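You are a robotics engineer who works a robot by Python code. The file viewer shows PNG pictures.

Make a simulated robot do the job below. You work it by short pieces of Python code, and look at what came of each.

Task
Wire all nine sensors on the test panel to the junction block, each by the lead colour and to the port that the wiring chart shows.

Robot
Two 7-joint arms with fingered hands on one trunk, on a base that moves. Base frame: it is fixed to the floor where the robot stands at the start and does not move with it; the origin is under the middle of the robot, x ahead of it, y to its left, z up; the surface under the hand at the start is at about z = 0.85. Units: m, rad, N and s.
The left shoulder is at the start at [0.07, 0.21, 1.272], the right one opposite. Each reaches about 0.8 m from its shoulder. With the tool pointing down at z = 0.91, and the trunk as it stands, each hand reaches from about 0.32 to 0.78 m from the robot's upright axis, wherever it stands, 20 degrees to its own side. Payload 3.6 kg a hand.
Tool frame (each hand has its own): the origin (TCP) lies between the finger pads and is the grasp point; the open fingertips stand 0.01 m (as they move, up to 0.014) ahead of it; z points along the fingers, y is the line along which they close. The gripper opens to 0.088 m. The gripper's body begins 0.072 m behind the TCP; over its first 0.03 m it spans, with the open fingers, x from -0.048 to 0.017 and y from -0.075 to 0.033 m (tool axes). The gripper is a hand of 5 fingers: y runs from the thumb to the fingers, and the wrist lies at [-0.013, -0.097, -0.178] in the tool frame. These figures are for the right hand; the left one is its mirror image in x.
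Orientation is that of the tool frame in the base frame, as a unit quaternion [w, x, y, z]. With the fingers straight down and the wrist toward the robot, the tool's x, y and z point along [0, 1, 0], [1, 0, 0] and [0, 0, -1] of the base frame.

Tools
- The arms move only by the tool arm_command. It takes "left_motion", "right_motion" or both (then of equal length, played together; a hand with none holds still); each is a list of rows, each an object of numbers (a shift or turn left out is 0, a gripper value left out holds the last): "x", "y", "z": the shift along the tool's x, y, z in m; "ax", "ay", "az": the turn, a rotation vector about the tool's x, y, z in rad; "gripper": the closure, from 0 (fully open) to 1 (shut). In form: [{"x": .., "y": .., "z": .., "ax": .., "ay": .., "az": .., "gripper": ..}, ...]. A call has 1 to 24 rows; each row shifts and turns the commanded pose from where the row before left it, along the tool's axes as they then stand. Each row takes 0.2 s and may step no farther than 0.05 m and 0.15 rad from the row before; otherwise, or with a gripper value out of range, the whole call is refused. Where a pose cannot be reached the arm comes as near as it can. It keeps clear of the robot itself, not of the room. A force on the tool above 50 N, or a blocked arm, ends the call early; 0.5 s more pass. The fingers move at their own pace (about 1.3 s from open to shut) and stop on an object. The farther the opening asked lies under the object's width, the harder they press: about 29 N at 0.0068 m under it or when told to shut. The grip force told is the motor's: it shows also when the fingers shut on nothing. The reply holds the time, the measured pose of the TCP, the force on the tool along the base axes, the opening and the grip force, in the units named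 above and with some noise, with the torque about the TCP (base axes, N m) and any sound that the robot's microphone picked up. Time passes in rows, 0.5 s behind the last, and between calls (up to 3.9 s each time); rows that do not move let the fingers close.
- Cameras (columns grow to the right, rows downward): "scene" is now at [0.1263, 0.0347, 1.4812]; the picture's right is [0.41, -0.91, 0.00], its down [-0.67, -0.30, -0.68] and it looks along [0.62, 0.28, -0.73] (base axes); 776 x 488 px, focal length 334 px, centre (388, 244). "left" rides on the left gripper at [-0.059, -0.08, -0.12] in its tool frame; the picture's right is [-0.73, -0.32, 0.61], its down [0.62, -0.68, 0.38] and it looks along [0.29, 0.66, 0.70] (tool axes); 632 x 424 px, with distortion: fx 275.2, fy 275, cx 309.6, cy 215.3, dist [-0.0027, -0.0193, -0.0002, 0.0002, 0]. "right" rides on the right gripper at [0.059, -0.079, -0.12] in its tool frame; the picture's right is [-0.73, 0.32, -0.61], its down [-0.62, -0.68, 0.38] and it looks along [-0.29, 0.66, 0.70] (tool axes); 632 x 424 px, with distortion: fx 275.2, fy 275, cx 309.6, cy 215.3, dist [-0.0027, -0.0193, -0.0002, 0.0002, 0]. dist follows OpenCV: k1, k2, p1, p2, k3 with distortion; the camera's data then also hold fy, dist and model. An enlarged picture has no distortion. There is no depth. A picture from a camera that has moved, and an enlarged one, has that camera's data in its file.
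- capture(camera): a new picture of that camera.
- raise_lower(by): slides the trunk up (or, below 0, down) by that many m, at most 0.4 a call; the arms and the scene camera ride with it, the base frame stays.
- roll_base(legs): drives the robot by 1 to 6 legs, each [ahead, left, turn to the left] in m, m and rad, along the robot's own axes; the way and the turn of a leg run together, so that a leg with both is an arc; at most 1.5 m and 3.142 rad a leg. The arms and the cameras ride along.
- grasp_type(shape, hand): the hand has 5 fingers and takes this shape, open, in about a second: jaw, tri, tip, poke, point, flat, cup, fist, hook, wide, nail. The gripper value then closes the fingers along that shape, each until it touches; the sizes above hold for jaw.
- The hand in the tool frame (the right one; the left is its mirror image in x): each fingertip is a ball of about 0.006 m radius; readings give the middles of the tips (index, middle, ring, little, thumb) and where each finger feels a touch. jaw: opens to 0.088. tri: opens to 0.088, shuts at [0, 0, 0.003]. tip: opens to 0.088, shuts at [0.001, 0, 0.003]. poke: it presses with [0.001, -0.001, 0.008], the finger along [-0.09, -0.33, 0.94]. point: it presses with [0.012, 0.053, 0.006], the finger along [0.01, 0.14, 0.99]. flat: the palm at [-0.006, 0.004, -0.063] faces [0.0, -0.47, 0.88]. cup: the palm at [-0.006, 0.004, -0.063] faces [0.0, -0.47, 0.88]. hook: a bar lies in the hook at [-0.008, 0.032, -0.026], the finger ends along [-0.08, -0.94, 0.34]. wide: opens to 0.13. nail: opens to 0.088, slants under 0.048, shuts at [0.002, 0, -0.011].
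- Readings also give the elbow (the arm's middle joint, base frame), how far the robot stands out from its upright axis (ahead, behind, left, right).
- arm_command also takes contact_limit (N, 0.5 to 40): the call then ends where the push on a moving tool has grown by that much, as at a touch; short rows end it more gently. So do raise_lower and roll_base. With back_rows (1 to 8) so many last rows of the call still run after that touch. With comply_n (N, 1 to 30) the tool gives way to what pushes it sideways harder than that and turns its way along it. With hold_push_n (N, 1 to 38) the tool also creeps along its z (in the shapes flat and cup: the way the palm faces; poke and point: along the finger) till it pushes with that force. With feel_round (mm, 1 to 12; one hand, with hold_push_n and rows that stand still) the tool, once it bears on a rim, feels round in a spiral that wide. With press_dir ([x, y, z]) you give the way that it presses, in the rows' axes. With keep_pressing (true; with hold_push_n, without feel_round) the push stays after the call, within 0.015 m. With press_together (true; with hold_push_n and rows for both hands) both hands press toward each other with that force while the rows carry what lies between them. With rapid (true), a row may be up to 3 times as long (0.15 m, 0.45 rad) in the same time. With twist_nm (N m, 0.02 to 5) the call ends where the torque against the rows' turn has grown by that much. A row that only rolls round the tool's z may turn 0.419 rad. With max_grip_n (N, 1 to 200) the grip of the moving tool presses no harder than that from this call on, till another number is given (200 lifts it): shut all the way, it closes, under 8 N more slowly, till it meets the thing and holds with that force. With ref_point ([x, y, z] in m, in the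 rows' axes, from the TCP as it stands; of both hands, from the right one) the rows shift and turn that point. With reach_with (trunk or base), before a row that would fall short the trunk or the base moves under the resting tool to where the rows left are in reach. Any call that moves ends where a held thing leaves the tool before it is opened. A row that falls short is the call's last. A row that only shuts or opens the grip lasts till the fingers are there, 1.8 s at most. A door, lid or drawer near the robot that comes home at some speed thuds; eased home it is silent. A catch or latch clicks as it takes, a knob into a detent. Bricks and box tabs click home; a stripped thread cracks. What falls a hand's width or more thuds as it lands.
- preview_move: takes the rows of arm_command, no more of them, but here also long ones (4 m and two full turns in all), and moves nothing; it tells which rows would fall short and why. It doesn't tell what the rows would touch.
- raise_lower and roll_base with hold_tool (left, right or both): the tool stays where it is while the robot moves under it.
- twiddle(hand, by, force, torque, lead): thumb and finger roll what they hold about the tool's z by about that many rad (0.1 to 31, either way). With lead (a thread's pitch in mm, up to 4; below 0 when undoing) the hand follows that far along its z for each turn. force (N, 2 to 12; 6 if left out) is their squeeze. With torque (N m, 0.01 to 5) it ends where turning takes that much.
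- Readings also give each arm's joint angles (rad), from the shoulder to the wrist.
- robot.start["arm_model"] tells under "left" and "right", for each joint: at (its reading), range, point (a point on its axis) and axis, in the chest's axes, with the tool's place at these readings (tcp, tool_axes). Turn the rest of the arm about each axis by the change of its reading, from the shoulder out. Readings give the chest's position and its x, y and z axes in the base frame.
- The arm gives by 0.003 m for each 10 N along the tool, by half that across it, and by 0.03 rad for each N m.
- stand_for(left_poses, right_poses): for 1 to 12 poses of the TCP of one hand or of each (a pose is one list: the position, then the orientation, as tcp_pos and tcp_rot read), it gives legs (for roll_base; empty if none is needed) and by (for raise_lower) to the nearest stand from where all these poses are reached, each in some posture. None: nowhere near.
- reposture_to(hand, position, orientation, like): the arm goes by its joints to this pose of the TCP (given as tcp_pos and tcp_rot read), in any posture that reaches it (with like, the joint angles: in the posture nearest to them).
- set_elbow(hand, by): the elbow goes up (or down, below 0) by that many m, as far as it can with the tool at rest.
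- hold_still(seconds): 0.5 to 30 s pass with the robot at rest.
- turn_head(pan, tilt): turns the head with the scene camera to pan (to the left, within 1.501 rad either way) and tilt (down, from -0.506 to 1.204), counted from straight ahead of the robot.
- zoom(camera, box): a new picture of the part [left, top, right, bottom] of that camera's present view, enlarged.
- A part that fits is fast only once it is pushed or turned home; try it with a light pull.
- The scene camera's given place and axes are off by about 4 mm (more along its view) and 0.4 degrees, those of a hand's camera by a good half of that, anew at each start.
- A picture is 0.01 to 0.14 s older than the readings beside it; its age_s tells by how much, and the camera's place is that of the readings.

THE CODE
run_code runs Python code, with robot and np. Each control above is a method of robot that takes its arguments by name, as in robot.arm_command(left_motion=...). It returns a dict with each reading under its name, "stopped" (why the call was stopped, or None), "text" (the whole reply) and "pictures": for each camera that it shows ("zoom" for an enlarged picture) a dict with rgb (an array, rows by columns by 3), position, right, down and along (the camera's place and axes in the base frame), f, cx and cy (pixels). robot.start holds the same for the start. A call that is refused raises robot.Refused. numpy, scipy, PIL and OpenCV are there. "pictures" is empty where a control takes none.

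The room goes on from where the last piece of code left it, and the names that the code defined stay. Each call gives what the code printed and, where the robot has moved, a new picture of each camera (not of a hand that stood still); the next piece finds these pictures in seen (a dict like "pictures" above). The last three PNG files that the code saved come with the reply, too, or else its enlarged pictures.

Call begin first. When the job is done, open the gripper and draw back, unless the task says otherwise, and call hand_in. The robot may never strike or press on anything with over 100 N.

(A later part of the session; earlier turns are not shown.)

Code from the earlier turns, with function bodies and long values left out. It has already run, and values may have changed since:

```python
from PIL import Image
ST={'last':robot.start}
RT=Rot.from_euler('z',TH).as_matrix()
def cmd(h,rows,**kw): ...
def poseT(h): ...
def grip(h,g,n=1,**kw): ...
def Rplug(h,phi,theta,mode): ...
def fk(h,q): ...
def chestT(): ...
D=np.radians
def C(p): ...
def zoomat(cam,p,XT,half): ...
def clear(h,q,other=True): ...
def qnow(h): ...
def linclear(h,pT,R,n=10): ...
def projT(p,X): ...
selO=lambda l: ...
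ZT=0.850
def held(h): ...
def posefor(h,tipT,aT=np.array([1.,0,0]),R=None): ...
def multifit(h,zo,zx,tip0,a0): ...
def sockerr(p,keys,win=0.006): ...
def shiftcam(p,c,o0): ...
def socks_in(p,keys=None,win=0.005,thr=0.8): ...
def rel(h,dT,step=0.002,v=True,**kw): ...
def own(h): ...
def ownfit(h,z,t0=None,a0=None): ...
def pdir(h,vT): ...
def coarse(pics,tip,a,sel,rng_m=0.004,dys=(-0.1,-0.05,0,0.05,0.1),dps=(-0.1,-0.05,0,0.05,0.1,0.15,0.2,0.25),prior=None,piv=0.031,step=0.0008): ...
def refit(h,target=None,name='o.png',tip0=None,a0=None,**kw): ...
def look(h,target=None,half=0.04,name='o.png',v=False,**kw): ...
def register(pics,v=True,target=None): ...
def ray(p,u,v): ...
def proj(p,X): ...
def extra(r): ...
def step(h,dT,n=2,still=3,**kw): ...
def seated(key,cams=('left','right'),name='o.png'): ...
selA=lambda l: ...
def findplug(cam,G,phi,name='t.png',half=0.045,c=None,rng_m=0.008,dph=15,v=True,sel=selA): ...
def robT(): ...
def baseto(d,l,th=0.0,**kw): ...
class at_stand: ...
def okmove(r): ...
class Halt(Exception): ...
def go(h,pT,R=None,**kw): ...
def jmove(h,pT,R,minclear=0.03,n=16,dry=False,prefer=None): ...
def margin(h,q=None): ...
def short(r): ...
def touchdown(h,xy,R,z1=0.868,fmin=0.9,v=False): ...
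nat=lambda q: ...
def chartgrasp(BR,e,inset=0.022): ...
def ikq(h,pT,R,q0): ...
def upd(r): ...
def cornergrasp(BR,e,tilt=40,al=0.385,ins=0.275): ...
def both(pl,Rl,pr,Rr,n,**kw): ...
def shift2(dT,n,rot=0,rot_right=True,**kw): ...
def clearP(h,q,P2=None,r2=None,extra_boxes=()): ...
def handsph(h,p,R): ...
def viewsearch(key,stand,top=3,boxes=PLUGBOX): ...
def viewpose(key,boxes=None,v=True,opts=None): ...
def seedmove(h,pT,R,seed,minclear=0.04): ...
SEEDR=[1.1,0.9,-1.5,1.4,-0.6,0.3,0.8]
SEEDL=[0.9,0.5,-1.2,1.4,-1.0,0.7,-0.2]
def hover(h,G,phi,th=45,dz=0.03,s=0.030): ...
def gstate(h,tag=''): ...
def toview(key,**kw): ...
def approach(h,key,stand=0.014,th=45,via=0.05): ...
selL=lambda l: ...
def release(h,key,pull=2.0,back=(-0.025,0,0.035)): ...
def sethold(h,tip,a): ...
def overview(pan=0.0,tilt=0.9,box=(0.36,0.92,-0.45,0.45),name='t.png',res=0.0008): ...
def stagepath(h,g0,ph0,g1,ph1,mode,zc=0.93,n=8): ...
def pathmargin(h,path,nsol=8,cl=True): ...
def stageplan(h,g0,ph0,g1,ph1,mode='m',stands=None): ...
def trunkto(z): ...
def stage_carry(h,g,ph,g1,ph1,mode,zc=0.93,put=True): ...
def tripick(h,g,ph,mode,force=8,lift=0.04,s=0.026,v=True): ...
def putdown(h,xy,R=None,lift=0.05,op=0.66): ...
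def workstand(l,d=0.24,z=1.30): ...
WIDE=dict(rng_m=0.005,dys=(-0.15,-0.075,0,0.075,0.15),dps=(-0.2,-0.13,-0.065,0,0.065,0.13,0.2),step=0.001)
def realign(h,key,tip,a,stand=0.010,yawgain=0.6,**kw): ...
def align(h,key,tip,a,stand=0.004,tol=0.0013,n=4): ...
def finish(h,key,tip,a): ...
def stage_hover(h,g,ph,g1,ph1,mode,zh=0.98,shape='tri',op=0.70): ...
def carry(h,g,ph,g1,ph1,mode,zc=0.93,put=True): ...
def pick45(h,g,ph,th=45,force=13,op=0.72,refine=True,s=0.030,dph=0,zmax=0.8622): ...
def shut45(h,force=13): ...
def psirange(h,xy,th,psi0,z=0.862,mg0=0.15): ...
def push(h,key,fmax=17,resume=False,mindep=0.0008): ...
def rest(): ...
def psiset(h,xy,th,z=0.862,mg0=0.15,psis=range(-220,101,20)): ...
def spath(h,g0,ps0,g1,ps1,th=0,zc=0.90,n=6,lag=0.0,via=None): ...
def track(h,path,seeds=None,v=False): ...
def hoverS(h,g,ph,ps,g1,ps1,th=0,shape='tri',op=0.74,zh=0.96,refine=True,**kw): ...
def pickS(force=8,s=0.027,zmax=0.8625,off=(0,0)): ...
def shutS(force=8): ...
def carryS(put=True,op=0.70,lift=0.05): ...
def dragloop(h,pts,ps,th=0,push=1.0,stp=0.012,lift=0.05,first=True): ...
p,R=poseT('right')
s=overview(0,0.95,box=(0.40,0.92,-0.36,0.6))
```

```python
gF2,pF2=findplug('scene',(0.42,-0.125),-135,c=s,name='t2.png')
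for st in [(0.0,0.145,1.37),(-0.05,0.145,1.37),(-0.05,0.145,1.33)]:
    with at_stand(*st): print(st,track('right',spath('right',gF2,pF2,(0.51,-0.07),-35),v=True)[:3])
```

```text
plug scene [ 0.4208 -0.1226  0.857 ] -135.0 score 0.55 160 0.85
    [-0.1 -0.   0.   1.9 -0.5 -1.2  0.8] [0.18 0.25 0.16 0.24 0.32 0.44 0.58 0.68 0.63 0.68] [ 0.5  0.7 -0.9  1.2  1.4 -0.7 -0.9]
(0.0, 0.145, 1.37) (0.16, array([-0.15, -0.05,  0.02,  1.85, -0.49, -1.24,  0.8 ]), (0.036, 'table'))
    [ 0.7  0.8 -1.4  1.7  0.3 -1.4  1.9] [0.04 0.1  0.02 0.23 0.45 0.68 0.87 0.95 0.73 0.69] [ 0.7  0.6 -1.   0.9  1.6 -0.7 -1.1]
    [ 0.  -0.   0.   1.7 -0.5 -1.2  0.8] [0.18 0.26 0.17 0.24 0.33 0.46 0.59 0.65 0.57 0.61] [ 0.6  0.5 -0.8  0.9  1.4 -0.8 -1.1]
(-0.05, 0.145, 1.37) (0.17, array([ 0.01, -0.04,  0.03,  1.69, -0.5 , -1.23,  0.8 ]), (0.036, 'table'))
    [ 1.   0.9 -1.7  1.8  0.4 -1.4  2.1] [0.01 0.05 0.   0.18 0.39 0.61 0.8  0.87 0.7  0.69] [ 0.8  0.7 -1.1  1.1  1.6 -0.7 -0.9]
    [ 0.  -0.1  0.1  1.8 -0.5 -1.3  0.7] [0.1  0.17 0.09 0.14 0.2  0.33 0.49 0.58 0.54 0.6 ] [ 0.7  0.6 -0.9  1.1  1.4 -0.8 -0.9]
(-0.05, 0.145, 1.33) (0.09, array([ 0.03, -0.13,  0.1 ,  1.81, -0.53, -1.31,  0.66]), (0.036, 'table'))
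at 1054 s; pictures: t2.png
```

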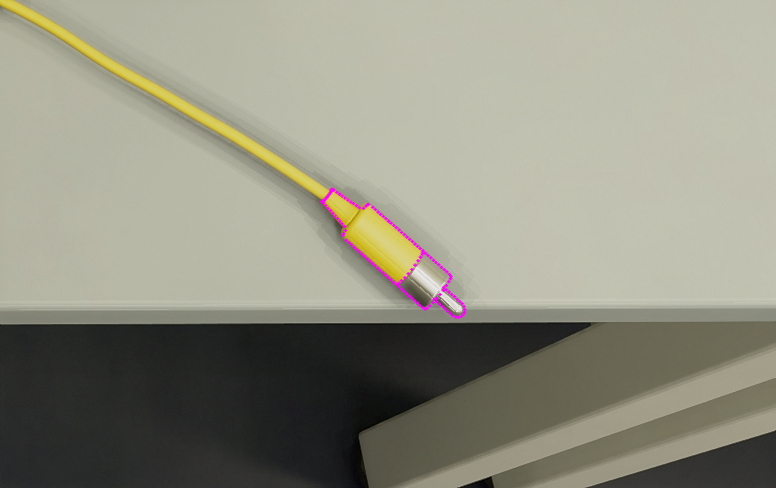

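```python
baseto(-0.03,0.145)
hoverS('right',gF2,pF2,pF2,(0.51,-0.07),-35,op=0.76)
```

```text
base [-0.0312  0.1402  0.002 ] None {}
plan 0.16 [-0.06 -0.06  0.03  1.78 -0.5  -1.24  0.79] (0.036, 'table')
seedmove right [-0.02 -0.19  0.12  1.97 -0.55 -1.37  0.57] 0.0 0.04 (0.134, 'table')
  -> [-0.03 -0.11  0.07  1.97 -0.5  -1.41  0.64] None
[-0.07 -0.01 -0.    1.79 -0.47 -1.26  0.83]
plug right [ 0.4232 -0.1223  0.857 ] -135.0 score 0.5 134 0.76
at 1065 s; pictures: scene, right, left, t.png
```

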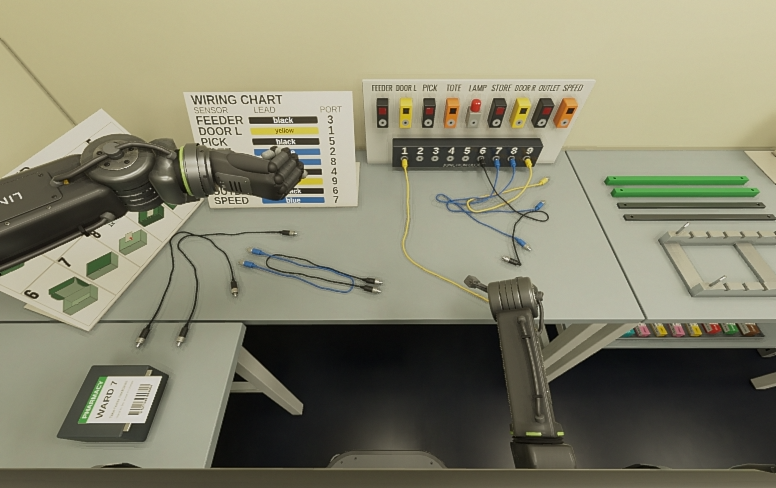

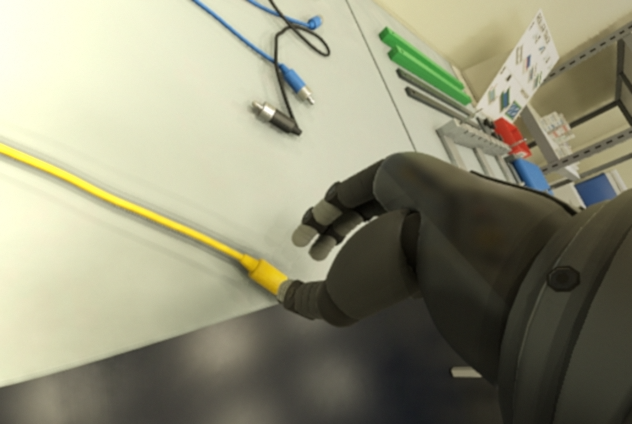

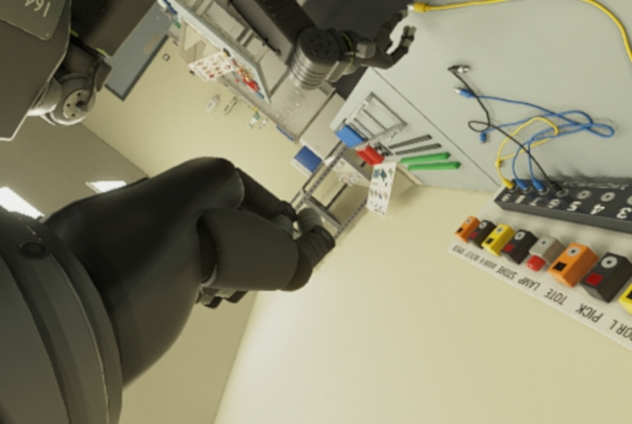

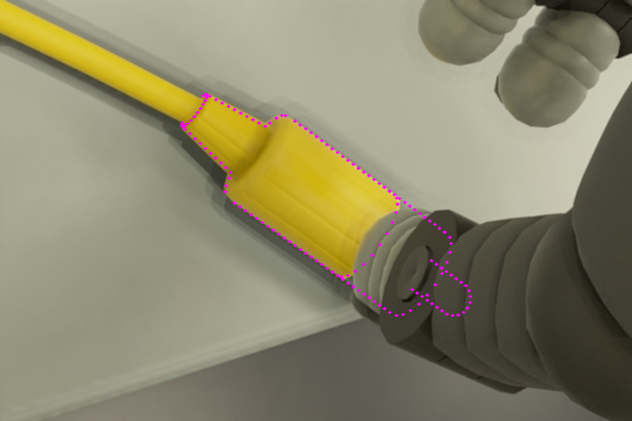

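```python
pickS(s=0.029);carryS()
upd(robot.hold_still(seconds=0.5));g_,p_=findplug('right',(0.51,-0.07),-35,rng_m=0.015,dph=30)
```

```text
down [ 0.4228 -0.1218  0.8587] [0.3 1.2] [[0.0079, 0.0166, 0.01], None, None, None, [0.002, -0.0199, 0.0094]]
shut z 0.8589 w 0.0097 g 8.2 tips [0.0071, 0.0091, 0.0024] [0.0007, -0.0116, 0.0019] touch [0.0073, 0.0067, 0.0046] [0.0004, -0.0086, 0.0024]
lift z 0.8682 w 0.0086 g 8.2 tips [0.0066, 0.0092, 0.0041] [0.0007, -0.0116, 0.0019] touch [0.0061, 0.0052, 0.0026] [-0.0007, -0.0074, 0.0019]
carried [ 0.45  0.56 -0.56  1.26  1.17 -0.98 -0.86] 0.0085
put at [ 0.511 -0.07   0.859]
plug right [ 0.5062 -0.068   0.857 ] -64.9 score 0.34 109 0.61
at 1092 s; pictures: scene, right, t.png
```

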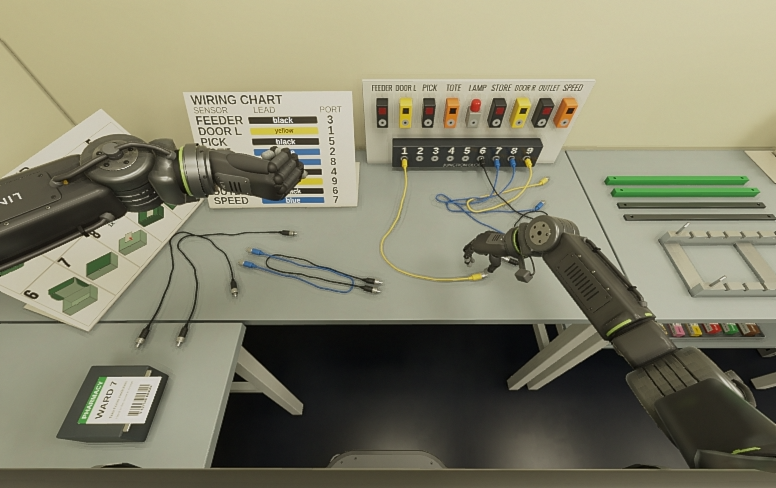

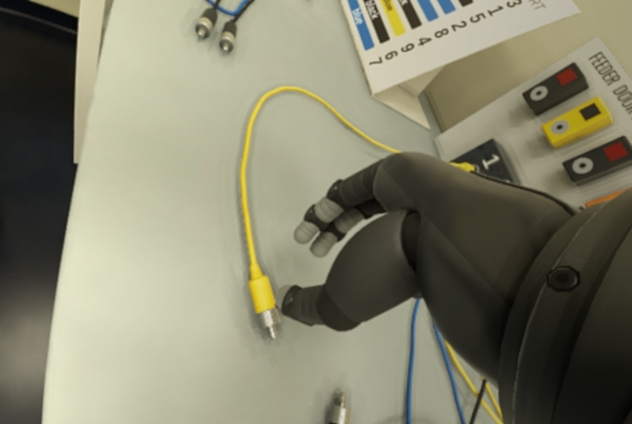

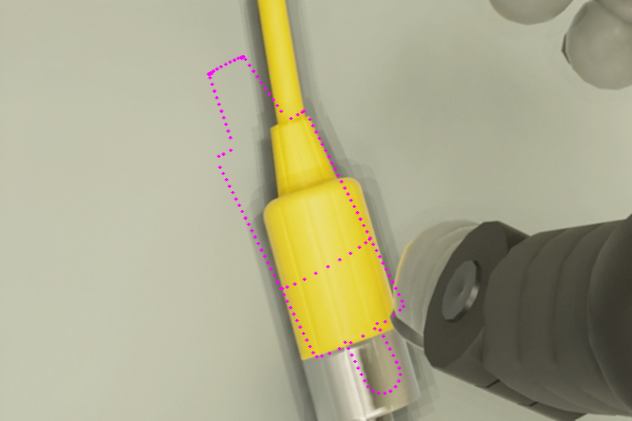

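```python
go('right',[0.53,-0.22,1.0],Rplug('right',D(-20),D(30),'m'))
# mirror check
with at_stand(0,0,1.33):
    qr,e,m,_=ikq('right',[0.5,-0.2,0.9],Rplug('right',D(-40),D(10),'m'),SEEDR);print(qr.round(2))
    for sg in ([1,1,1,1,1,1,1],[1,1,1,1,1,1,-1],[1,1,1,1,-1,1,-1],[1,1,1,1,-1,-1,-1],[1,1,1,1,-1,1,1],[1,1,1,1,1,-1,-1],[1,1,1,1,1,-1,1]):
        c,Rc=chestT();pc,Rr,_,_=fk('left',qr*sg);print(sg,(Rc@pc+c).round(3),round(np.linalg.norm(Rc@Rr-Rplug('left',D(40),D(10),'m')),2))
s=overview(0.3,0.95,box=(0.30,0.80,0.0,0.85))
```

```text
[ 1.59  0.7  -2.52  1.69 -0.06 -0.25  1.53]
[1, 1, 1, 1, 1, 1, 1] [0.5   0.198 0.9  ] 0.0
[1, 1, 1, 1, 1, 1, -1] [0.546 0.176 0.939] 2.83
[1, 1, 1, 1, -1, 1, -1] [0.545 0.182 0.935] 2.82
[1, 1, 1, 1, -1, -1, -1] [0.471 0.118 0.941] 2.81
[1, 1, 1, 1, -1, 1, 1] [0.495 0.199 0.898] 0.16
[1, 1, 1, 1, 1, -1, -1] [0.467 0.119 0.939] 2.83
[1, 1, 1, 1, 1, -1, 1] [0.417 0.147 0.909] 0.69
at 1095 s; pictures: scene, right, t.png
```

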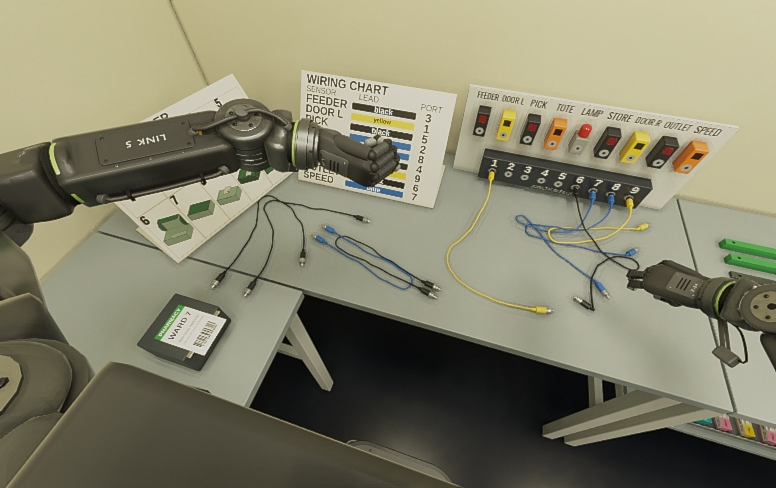

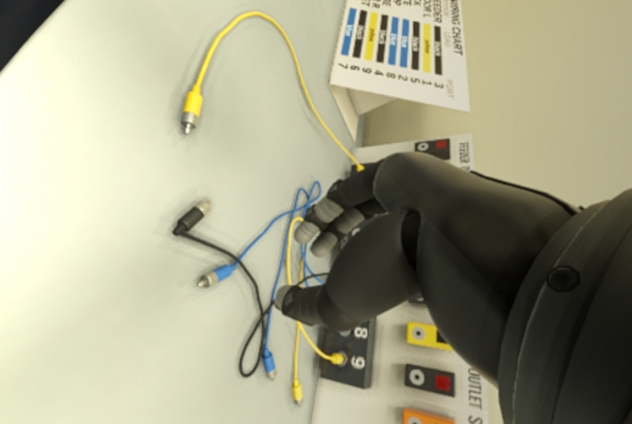

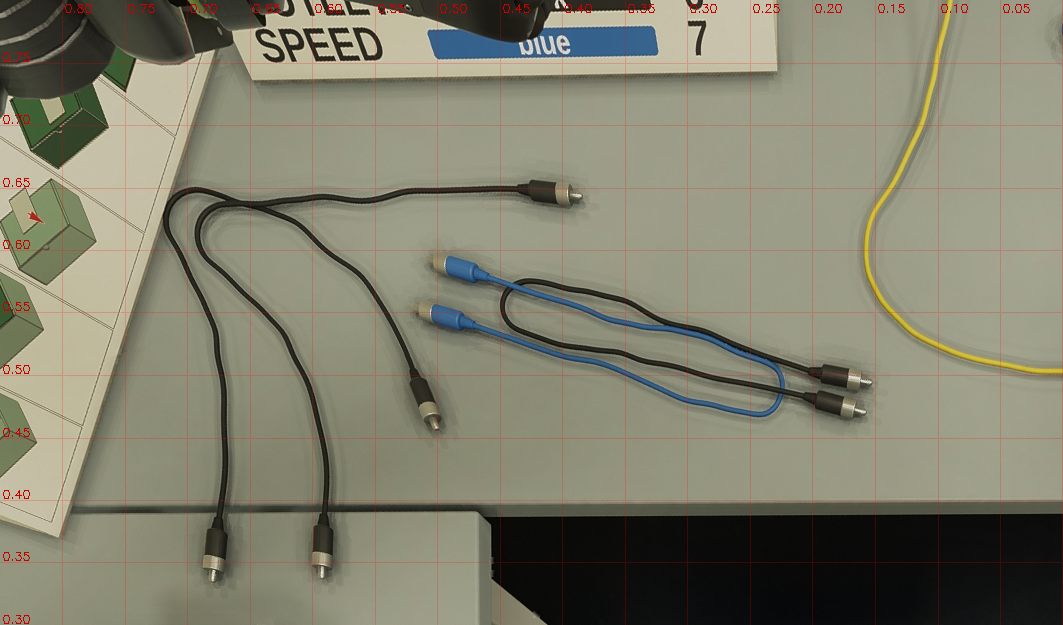

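```python
MIR=np.ones(7)
baseto(0.10,0.145)
s=overview(0.3,0.95,box=(0.30,0.80,0.0,0.85),name='t2.png')
gC1,pC1=findplug('scene',(0.585,0.482),72,c=s,name=None)
hoverS('left',gC1,pC1,pC1,(0.655,0.27),0,op=0.76)
```

```text
base [ 0.0966  0.1426 -0.003 ] None {}
plug scene [0.5828 0.4796 0.857 ] 72.8 score 0.36 158 0.91
plan 0.33 [ 0.03  0.34  0.17  1.55 -2.5   1.07  2.6 ] (0.036, 'table')
seedmove left [ 0.03  0.43  0.16  1.74 -2.47  1.21  2.75] 0.0 0.2 (0.134, 'table')
  -> [ 0.03  0.41  0.17  1.75 -2.49  1.23  2.75] None
[ 0.02  0.36  0.14  1.56 -2.48  1.05  2.63]
plug left [0.5822 0.4758 0.857 ] 74.4 score 0.35 126 0.84
at 1106 s; pictures: scene, right, left, t2.png, t.png
```

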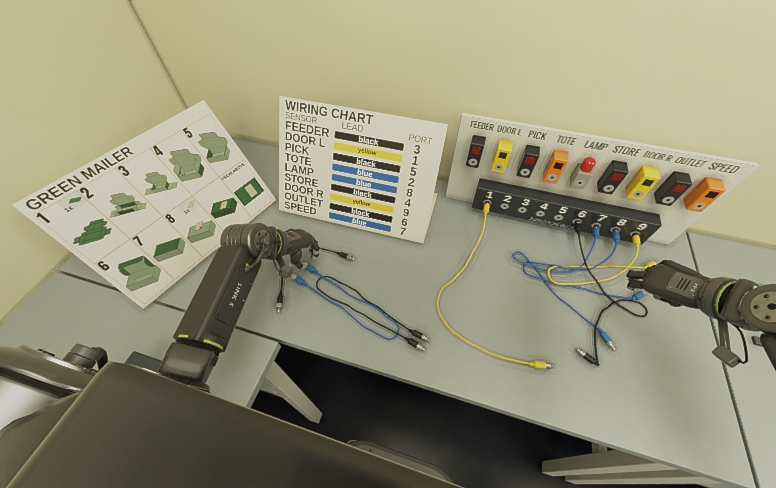

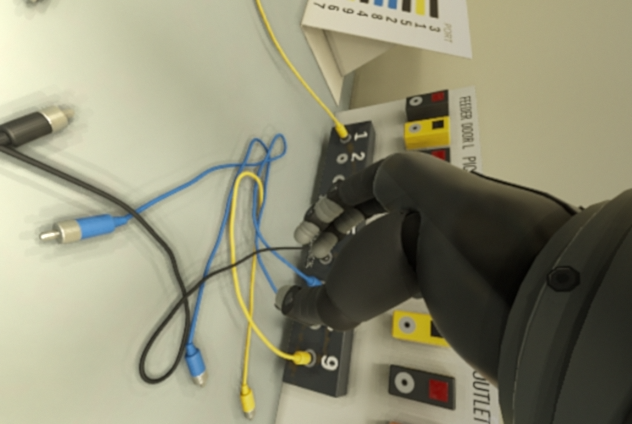

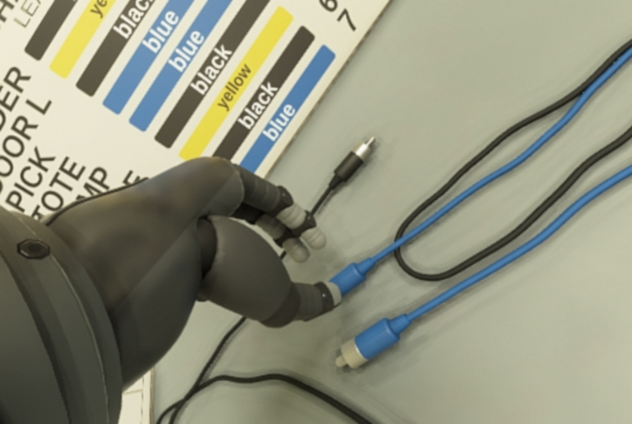

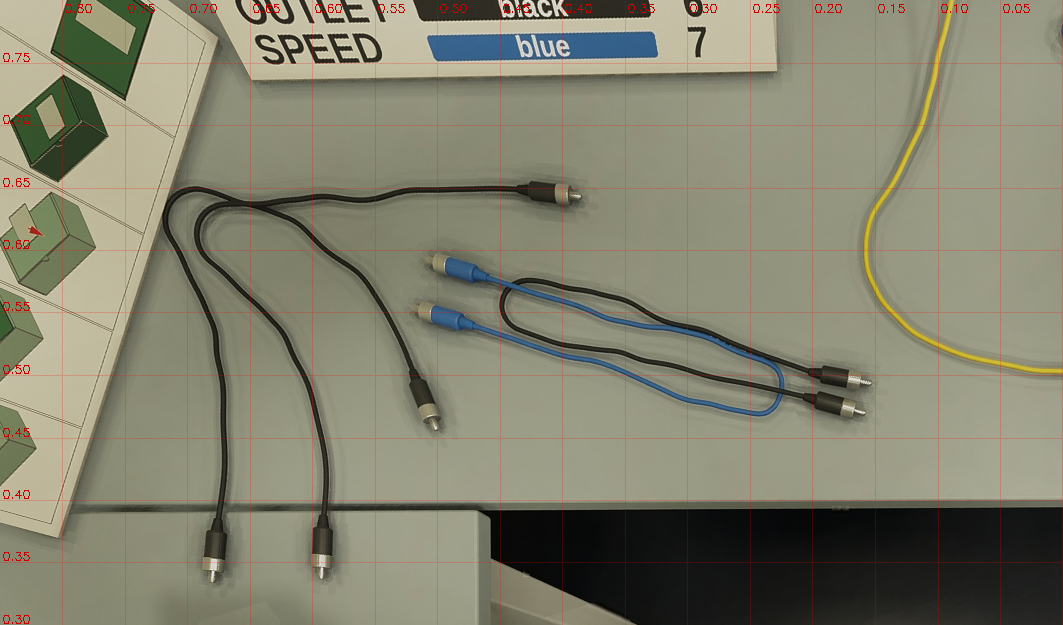

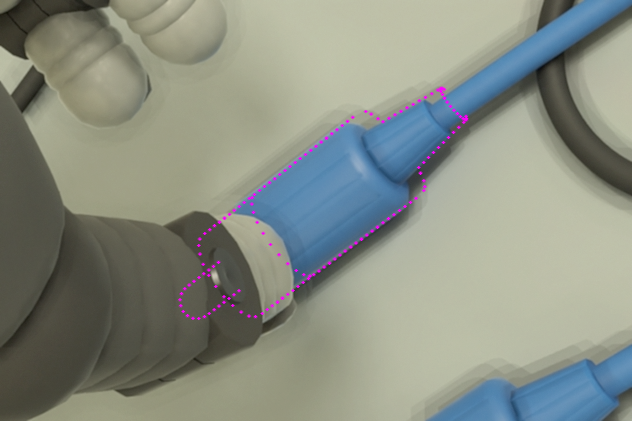

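```python
pickS(s=0.024);carryS()
p,R=poseT('left');go('left',p+[-0.03,0.10,0.08],R)
s=overview(0.1,0.95,box=(0.36,0.90,-0.25,0.7))
```

```text
down [0.5817 0.4815 0.8597] [-2.2 -0.1] [[-0.0078, 0.0174, 0.0094], [0.0109, 0.0165, 0.0098], None, None, [-0.0029, -0.0208, 0.0101]]
shut z 0.8599 w 0.0082 g 7.7 tips [-0.0063, 0.0097, 0.0028] [-0.0004, -0.0125, 0.0031] touch [-0.007, 0.0058, 0.0038] [0.0002, -0.0092, 0.0038]
lift z 0.8684 w 0.0082 g 8.2 tips [-0.0082, 0.0097, 0.003] [-0.0004, -0.0125, 0.0031] touch [-0.0082, 0.0059, 0.0033] [-0.0002, -0.0079, 0.0035]
carried [ 0.73  0.26 -0.64  0.81 -1.88  1.26  1.65] 0.0084
put at [0.657 0.27  0.86 ]
at 1136 s; pictures: scene, left, t.png
```

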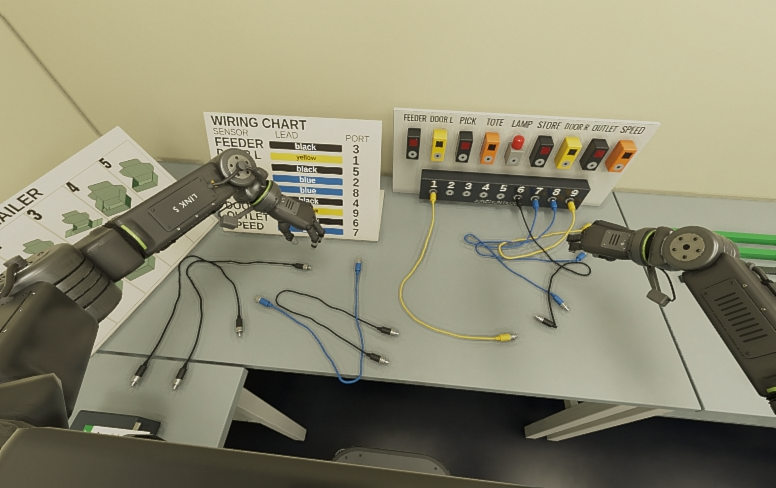

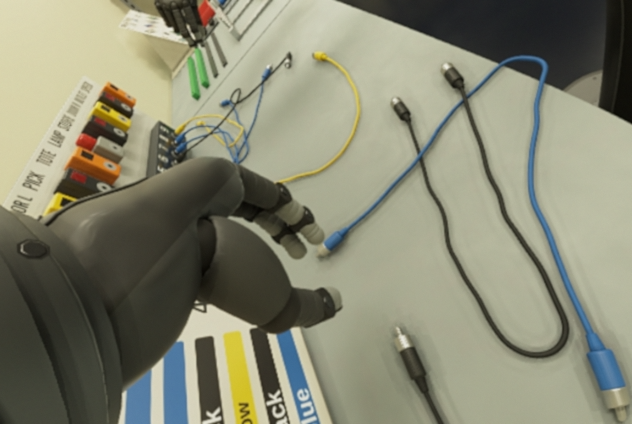

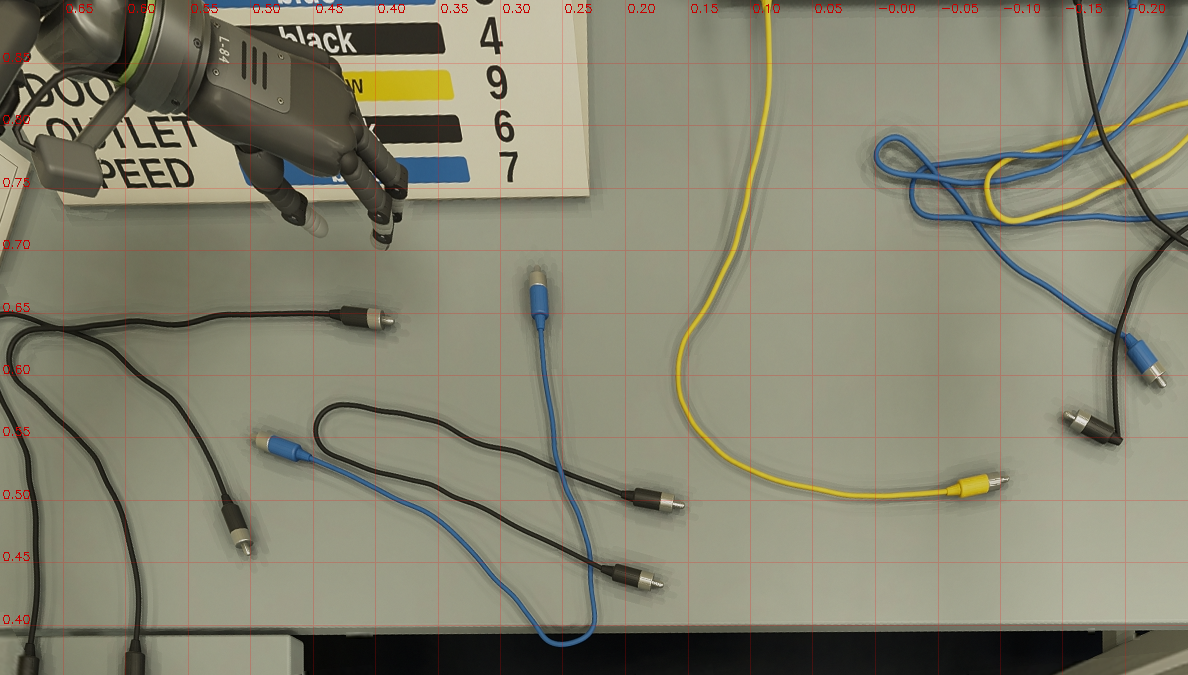

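```python
def to_observer(z=None):
    c=robT();z=z or ST['last']['chest position'][2]-0.11
    p,R=poseT('left')
    if p[2]<1.0: go('left',[p[0],p[1],1.0],R)
    if ST['last']['left_shape']!='fist': upd(robot.grasp_type(shape='fist',hand='left'))
    seedmove('left',[c[0]+0.48,c[1]+0.16,z],ST['Rv'],SEEDL,minclear=0.03)
def above45(g,ph,zh=0.94,th=45,seeds=None):
    R=Rplug('right',D(ph),D(th),'m')
    mg,q0,cm,qs=track('right',[(np.r_[g,zh],R),(np.r_[g,0.862],R)],seeds=seeds or [SEEDR,[0.4,0.3,-1.0,1.5,-0.5,-0.8,0.2]]);print('pick plan',mg,q0,cm)
    if mg<0.08: raise Halt('no pick plan')
    lc=linclear('right',np.r_[g,zh],R)
    if lc[0][0]>0.03 and lc[1]>0.15 and lc[2]<0.002 and np.abs(lc[3]-q0)[:4].max()<0.9: go('right',np.r_[g,zh],R,step=0.03)
    else: seedmove('right',np.r_[g,zh],R,q0,minclear=0.03)
    print(qnow('right').round(2),clear('right',qnow('right')))
gC1,pC1=findplug('scene',(0.66,0.27),0,c=s,name=None)
to_observer();p,R=poseT('right');go('right',p+[0,0,0.1],R)
trunkto(1.30);baseto(0.21,0.145)
above45(gC1,pC1);pick45('right',gC1,pC1)
```

```text
plug scene [0.6562 0.2684 0.857 ] 3.0 score 0.41 158 0.97
seedmove left [ 0.77  1.2  -0.87  1.88 -0.47  0.95 -0.27] 0.0 0.46 (0.166, 'chart')
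  -> [ 0.78  1.22 -0.87  1.9  -0.46  0.94 -0.26] None
trunk 1.299 None
base [0.2141 0.149  0.005 ] None {}
pick plan 0.56 [ 0.82  0.3  -1.52  1.83  0.11 -0.86 -0.11] (0.024, 'table')
[ 0.3   0.14 -0.97  1.86  0.15 -0.94 -0.82] (0.093, 'table')
plug right [0.6562 0.2683 0.857 ] 3.6 score 0.48 146 0.89
down [0.6541 0.2674 0.8594] [-0.  -0.7] [[0.0024, 0.02, 0.0104], [0.0014, -0.0231, 0.0104]]
shut z 0.8597 w 0.0068 g 6.3 tips [-0.0006, 0.01, 0.0042] [-0.0003, -0.0092, 0.0021] touch [0.0008, 0.0081, 0.0036] [0.0001, -0.0061, 0.0033]
lift z 0.8701 w 0.005 g 6.2 tips [-0.0006, 0.01, 0.0042] [0.0006, -0.0108, 0.0026] touch [0.0009, 0.0062, 0.0037] [-0.0006, -0.0068, 0.0033]
at 1168 s; pictures: scene, right, left, t.png
```

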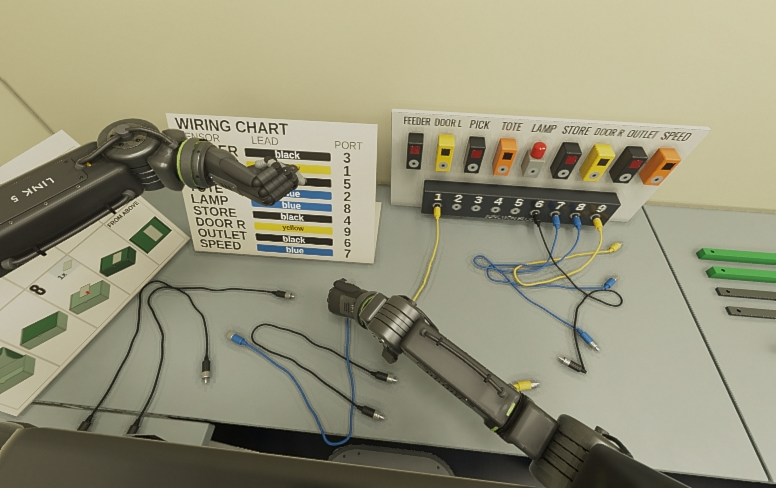

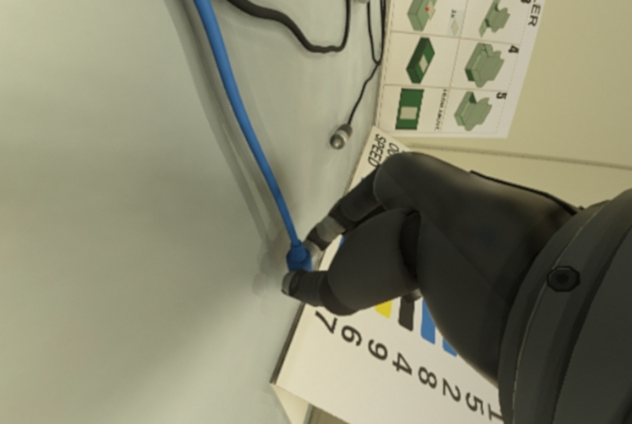

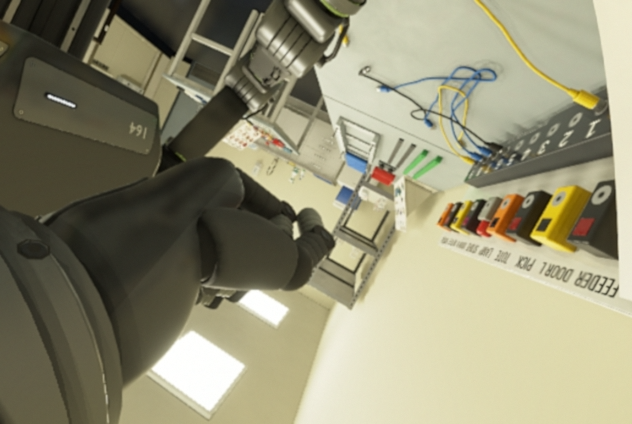

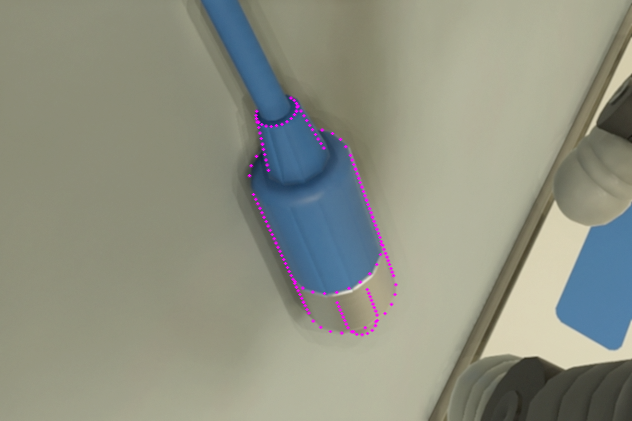

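```python
R=Rplug('right',0,D(45),'m')
go('right',[0.655,0.25,0.96],R,step=0.012);go('right',[0.72,0.06,0.97],R,step=0.014);gstate('right')
approach('right','p2',stand=0.016);print(qnow('right').round(2))
toview('p2');p,R=poseT('left');p1=p+[-0.012,-0.005,0.0];print(linclear('left',p1,R));go('left',p1,R)
upd(robot.hold_still(seconds=1.0));tip,a=look('right','p2',**WIDE)
```

```text
z 0.971 w 0.005 g 6.1 tips [-0.0006, 0.01, 0.0042] [0.0006, -0.0108, 0.0026] touch [-0.001, 0.0068, 0.0037] [-0.0001, -0.007, 0.0023]
at p2 z 0.9056 w 0.005 g 5.4 tips [-0.0006, 0.01, 0.0042] [0.0006, -0.0108, 0.0026] touch [0.0003, 0.0073, 0.0045] [0.0004, -0.0075, 0.0024]
[ 0.66  0.5  -0.89  1.31  1.17 -0.56 -1.49]
view p2 (0.14, 0.22, 0.09) (480, 180) 120 [0.815 0.129 1.032] [ 0.8  0.5 -1.1  1.4 -0.8  0.5  0.1] 0.91 (0.04, 'chart')
((0.04, 'chart'), np.float64(0.91), np.float64(0.0), array([ 0.77,  0.51, -1.07,  1.46, -0.89,  0.44,  0.22]))
fit s=0.43 yaw,pitch [-4.   5.9] 136 0.6 moved [ 1.2 -3.8  0.2]
tip-socket mm [-14.6  -2.7   1.4]
at 1183 s; pictures: scene, right, left, o.png
```

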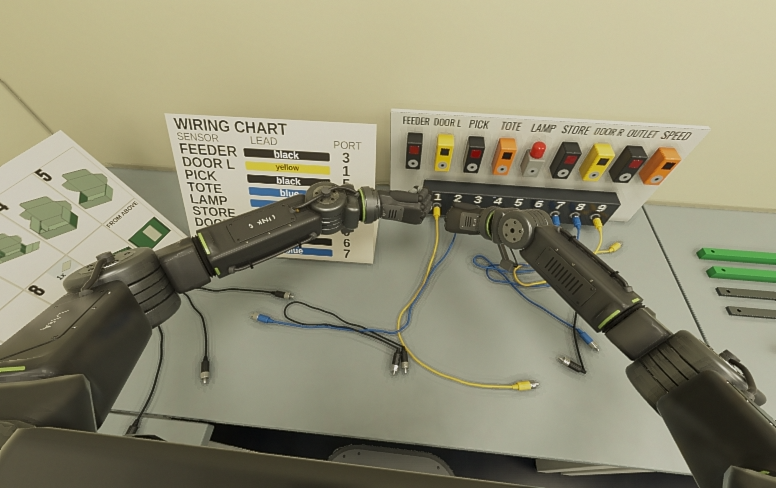

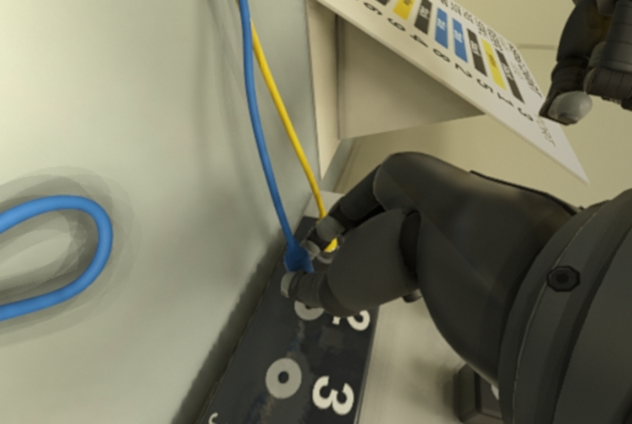

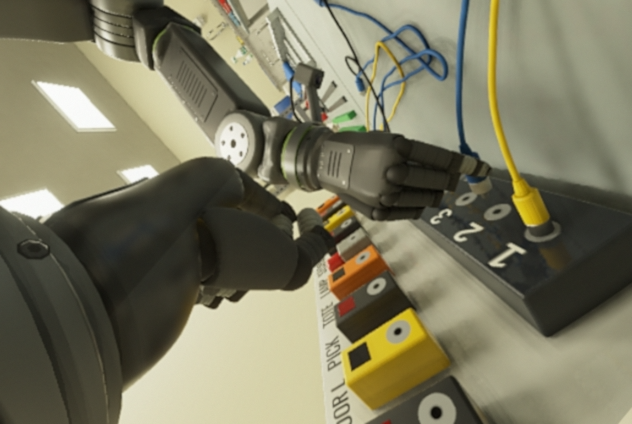

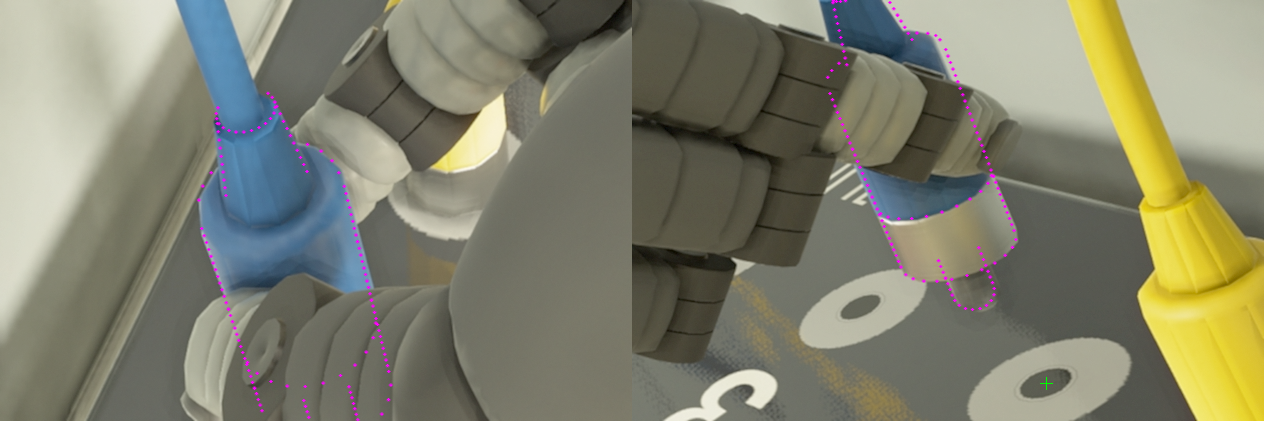

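```python
finish('right','p2',tip,a)
```

```text
fit s=0.46 yaw,pitch [1.2 1.3] 136 0.64 moved [-0.2  1.8  1.7]
tip-socket mm [-3.5  2.3  1.3]
fit s=0.47 yaw,pitch [0.4 1.4] 142 0.65 moved [ 0.1  0.  -1.1]
tip-socket mm [-4.6 -0.4  0.4]
fit s=0.42 yaw,pitch [-4.8  3.9] 145 0.61 moved [-2.9 -0.2  1.2]
tip-socket mm [ 3.6 -0.2  1. ]
fit s=0.44 yaw,pitch [-5.8  2.7] 123 0.74 moved [-2.4 -0.5  0.1]
tip-socket mm [ 5.  -0.4  0.3]
push [(1.9, -2.2, 7.2), (6.3, -2.3, 8.9), (7.1, -3.6, 13.2), (6.5, -5.4, 13.1), (5.7, -8.2, 13.2), (7.5, -10.6, 12.6), (6.2, -10.4, 12.9, 'snap')] Flat [ 2.1 -1. ] snap True
pull [[-2.8, -0.1, -1.0], [-0.0, -0.1, -1.1], [2.1, -0.5, -0.7]] None
seated p2 depth mm [ 8.4 -0.3  0. ] [-0.9 -1.3] 257 0.63
at 1210 s; pictures: scene, right, o.png, o1.png, o2.png
```

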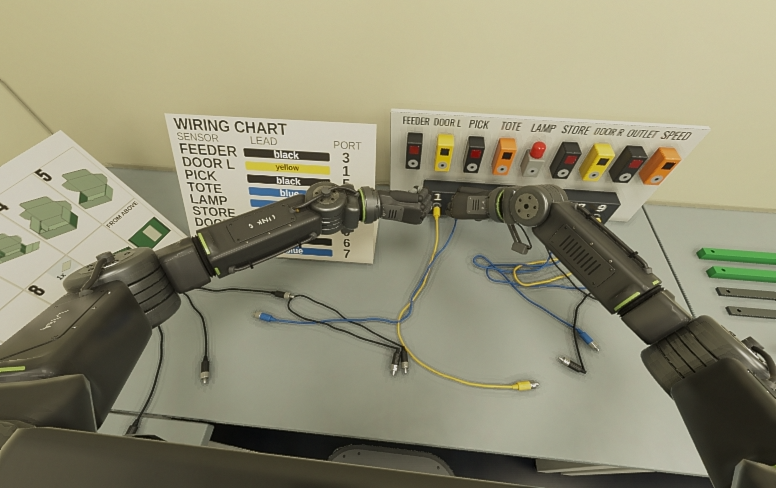

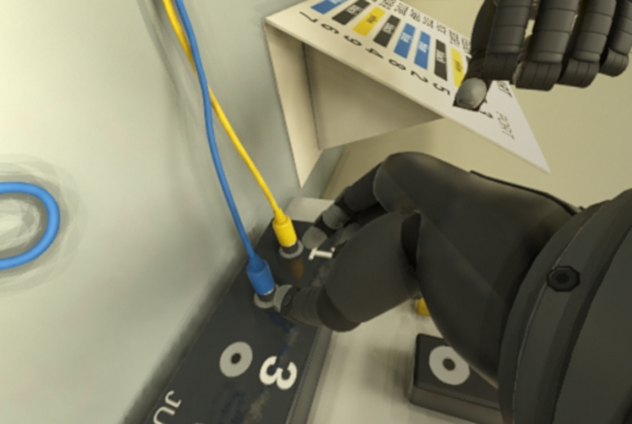

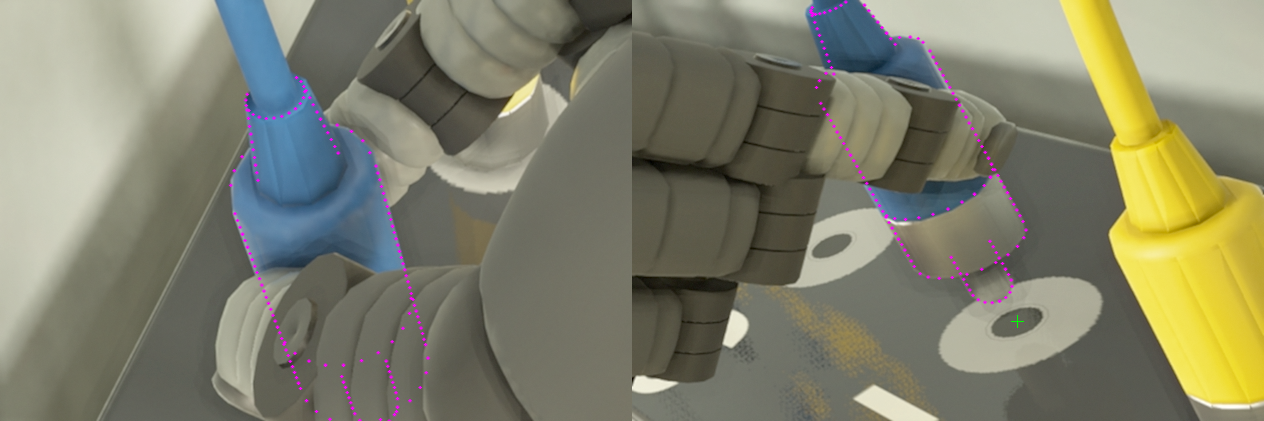

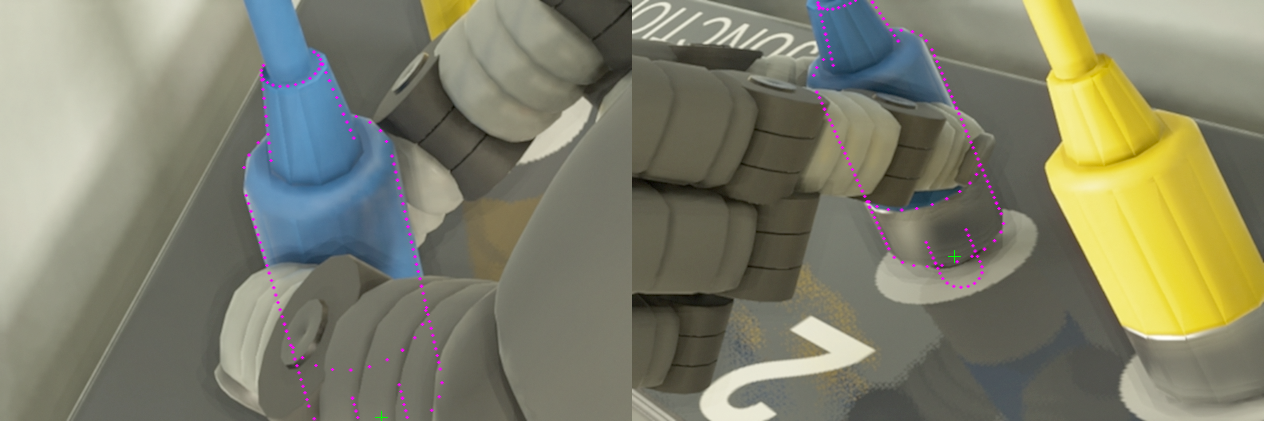

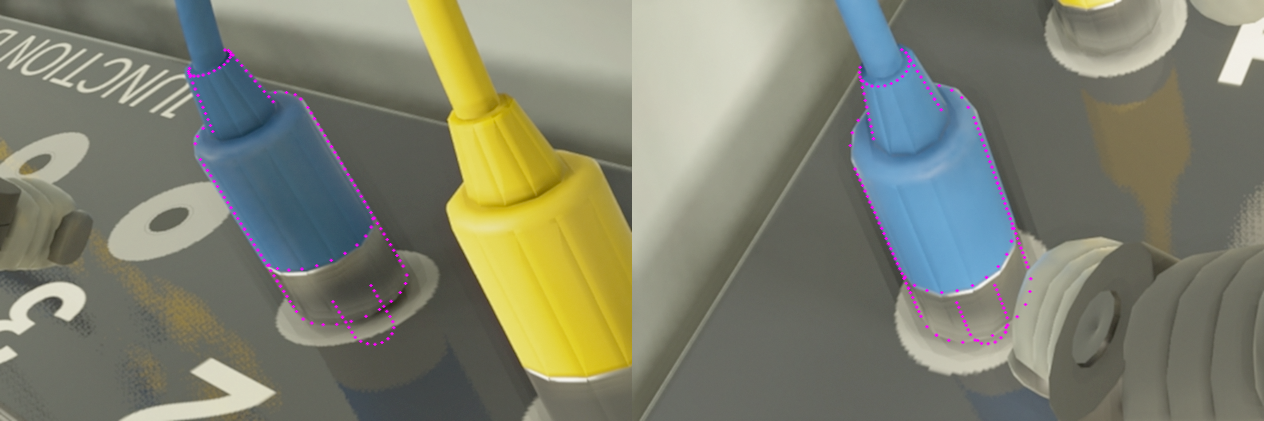

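```python
rest();baseto(0.10,0.145);s=overview(0.1,0.95,box=(0.36,0.90,-0.25,0.75))
```

```text
base [0.1   0.145 0.   ] None {}
at 1217 s; pictures: scene, right, left, t.png
```

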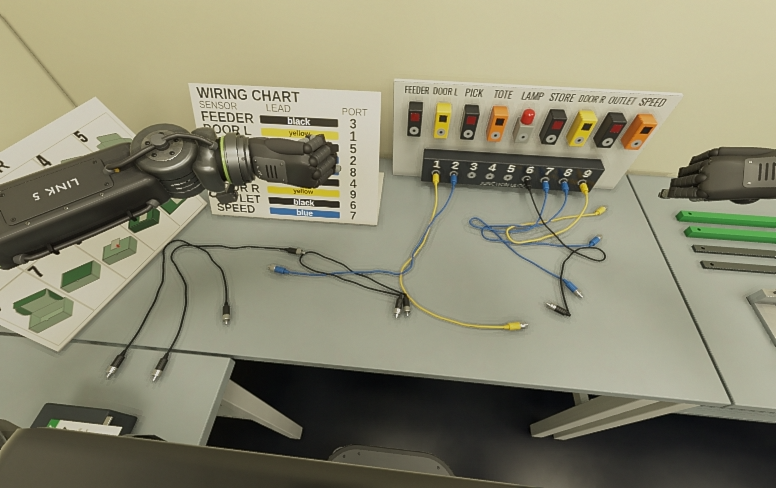

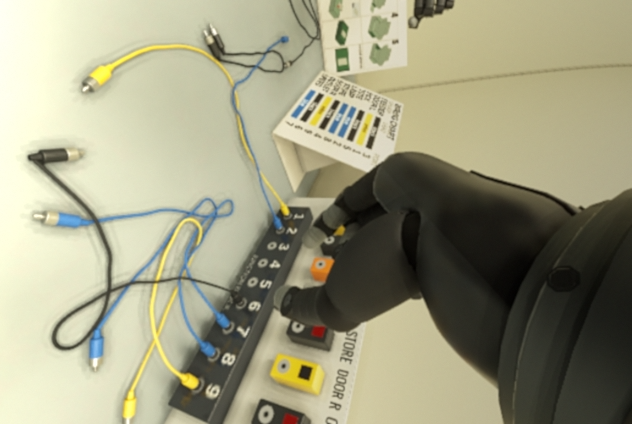

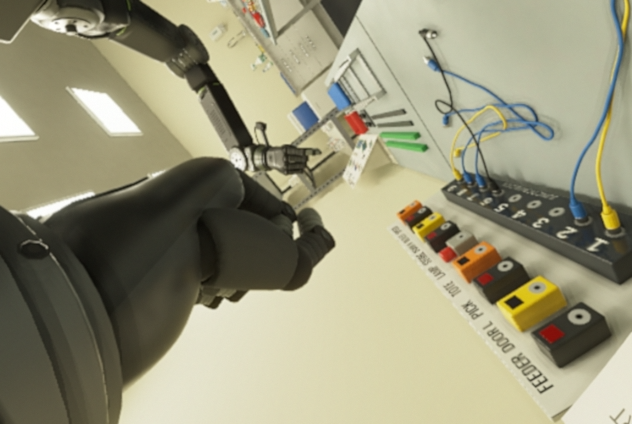

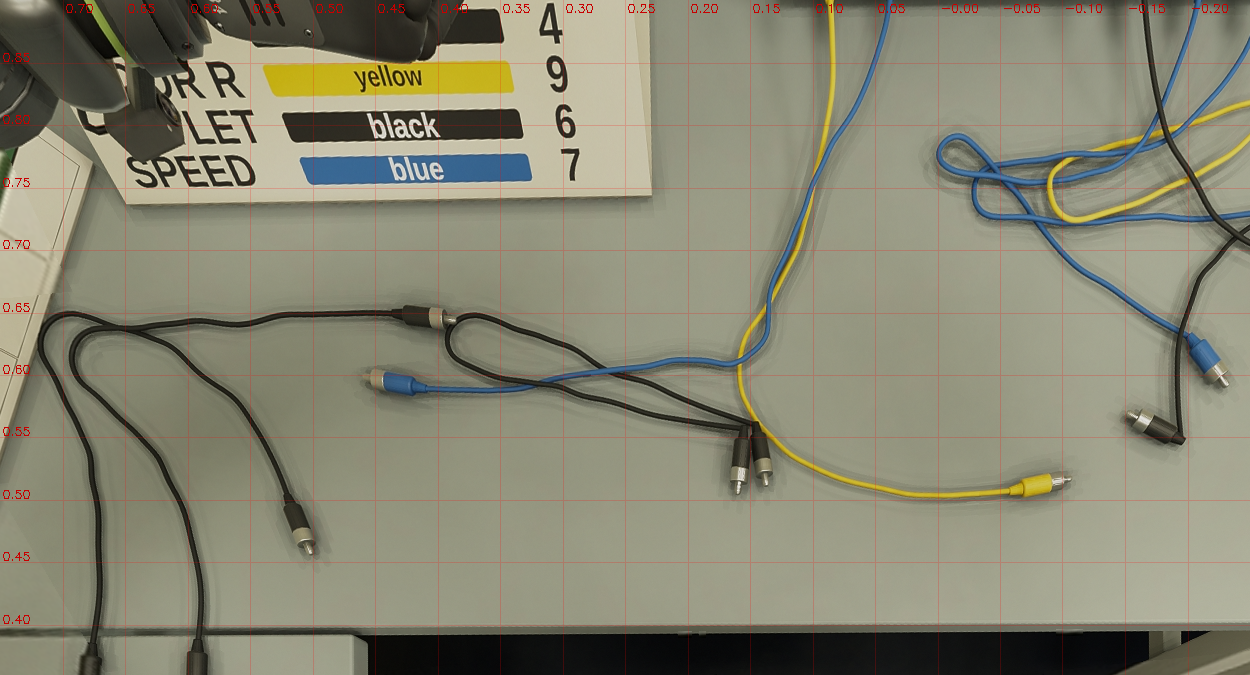

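```python
z1=zoomat('scene',s,[0.61,0.32,ZT],0.08);z2=zoomat('scene',s,[0.56,0.15,ZT],0.07)
Image.fromarray(np.hstack([z1['rgb'],z2['rgb']])).save('o.png')
```

```text
at 1217 s; pictures: o.png
```

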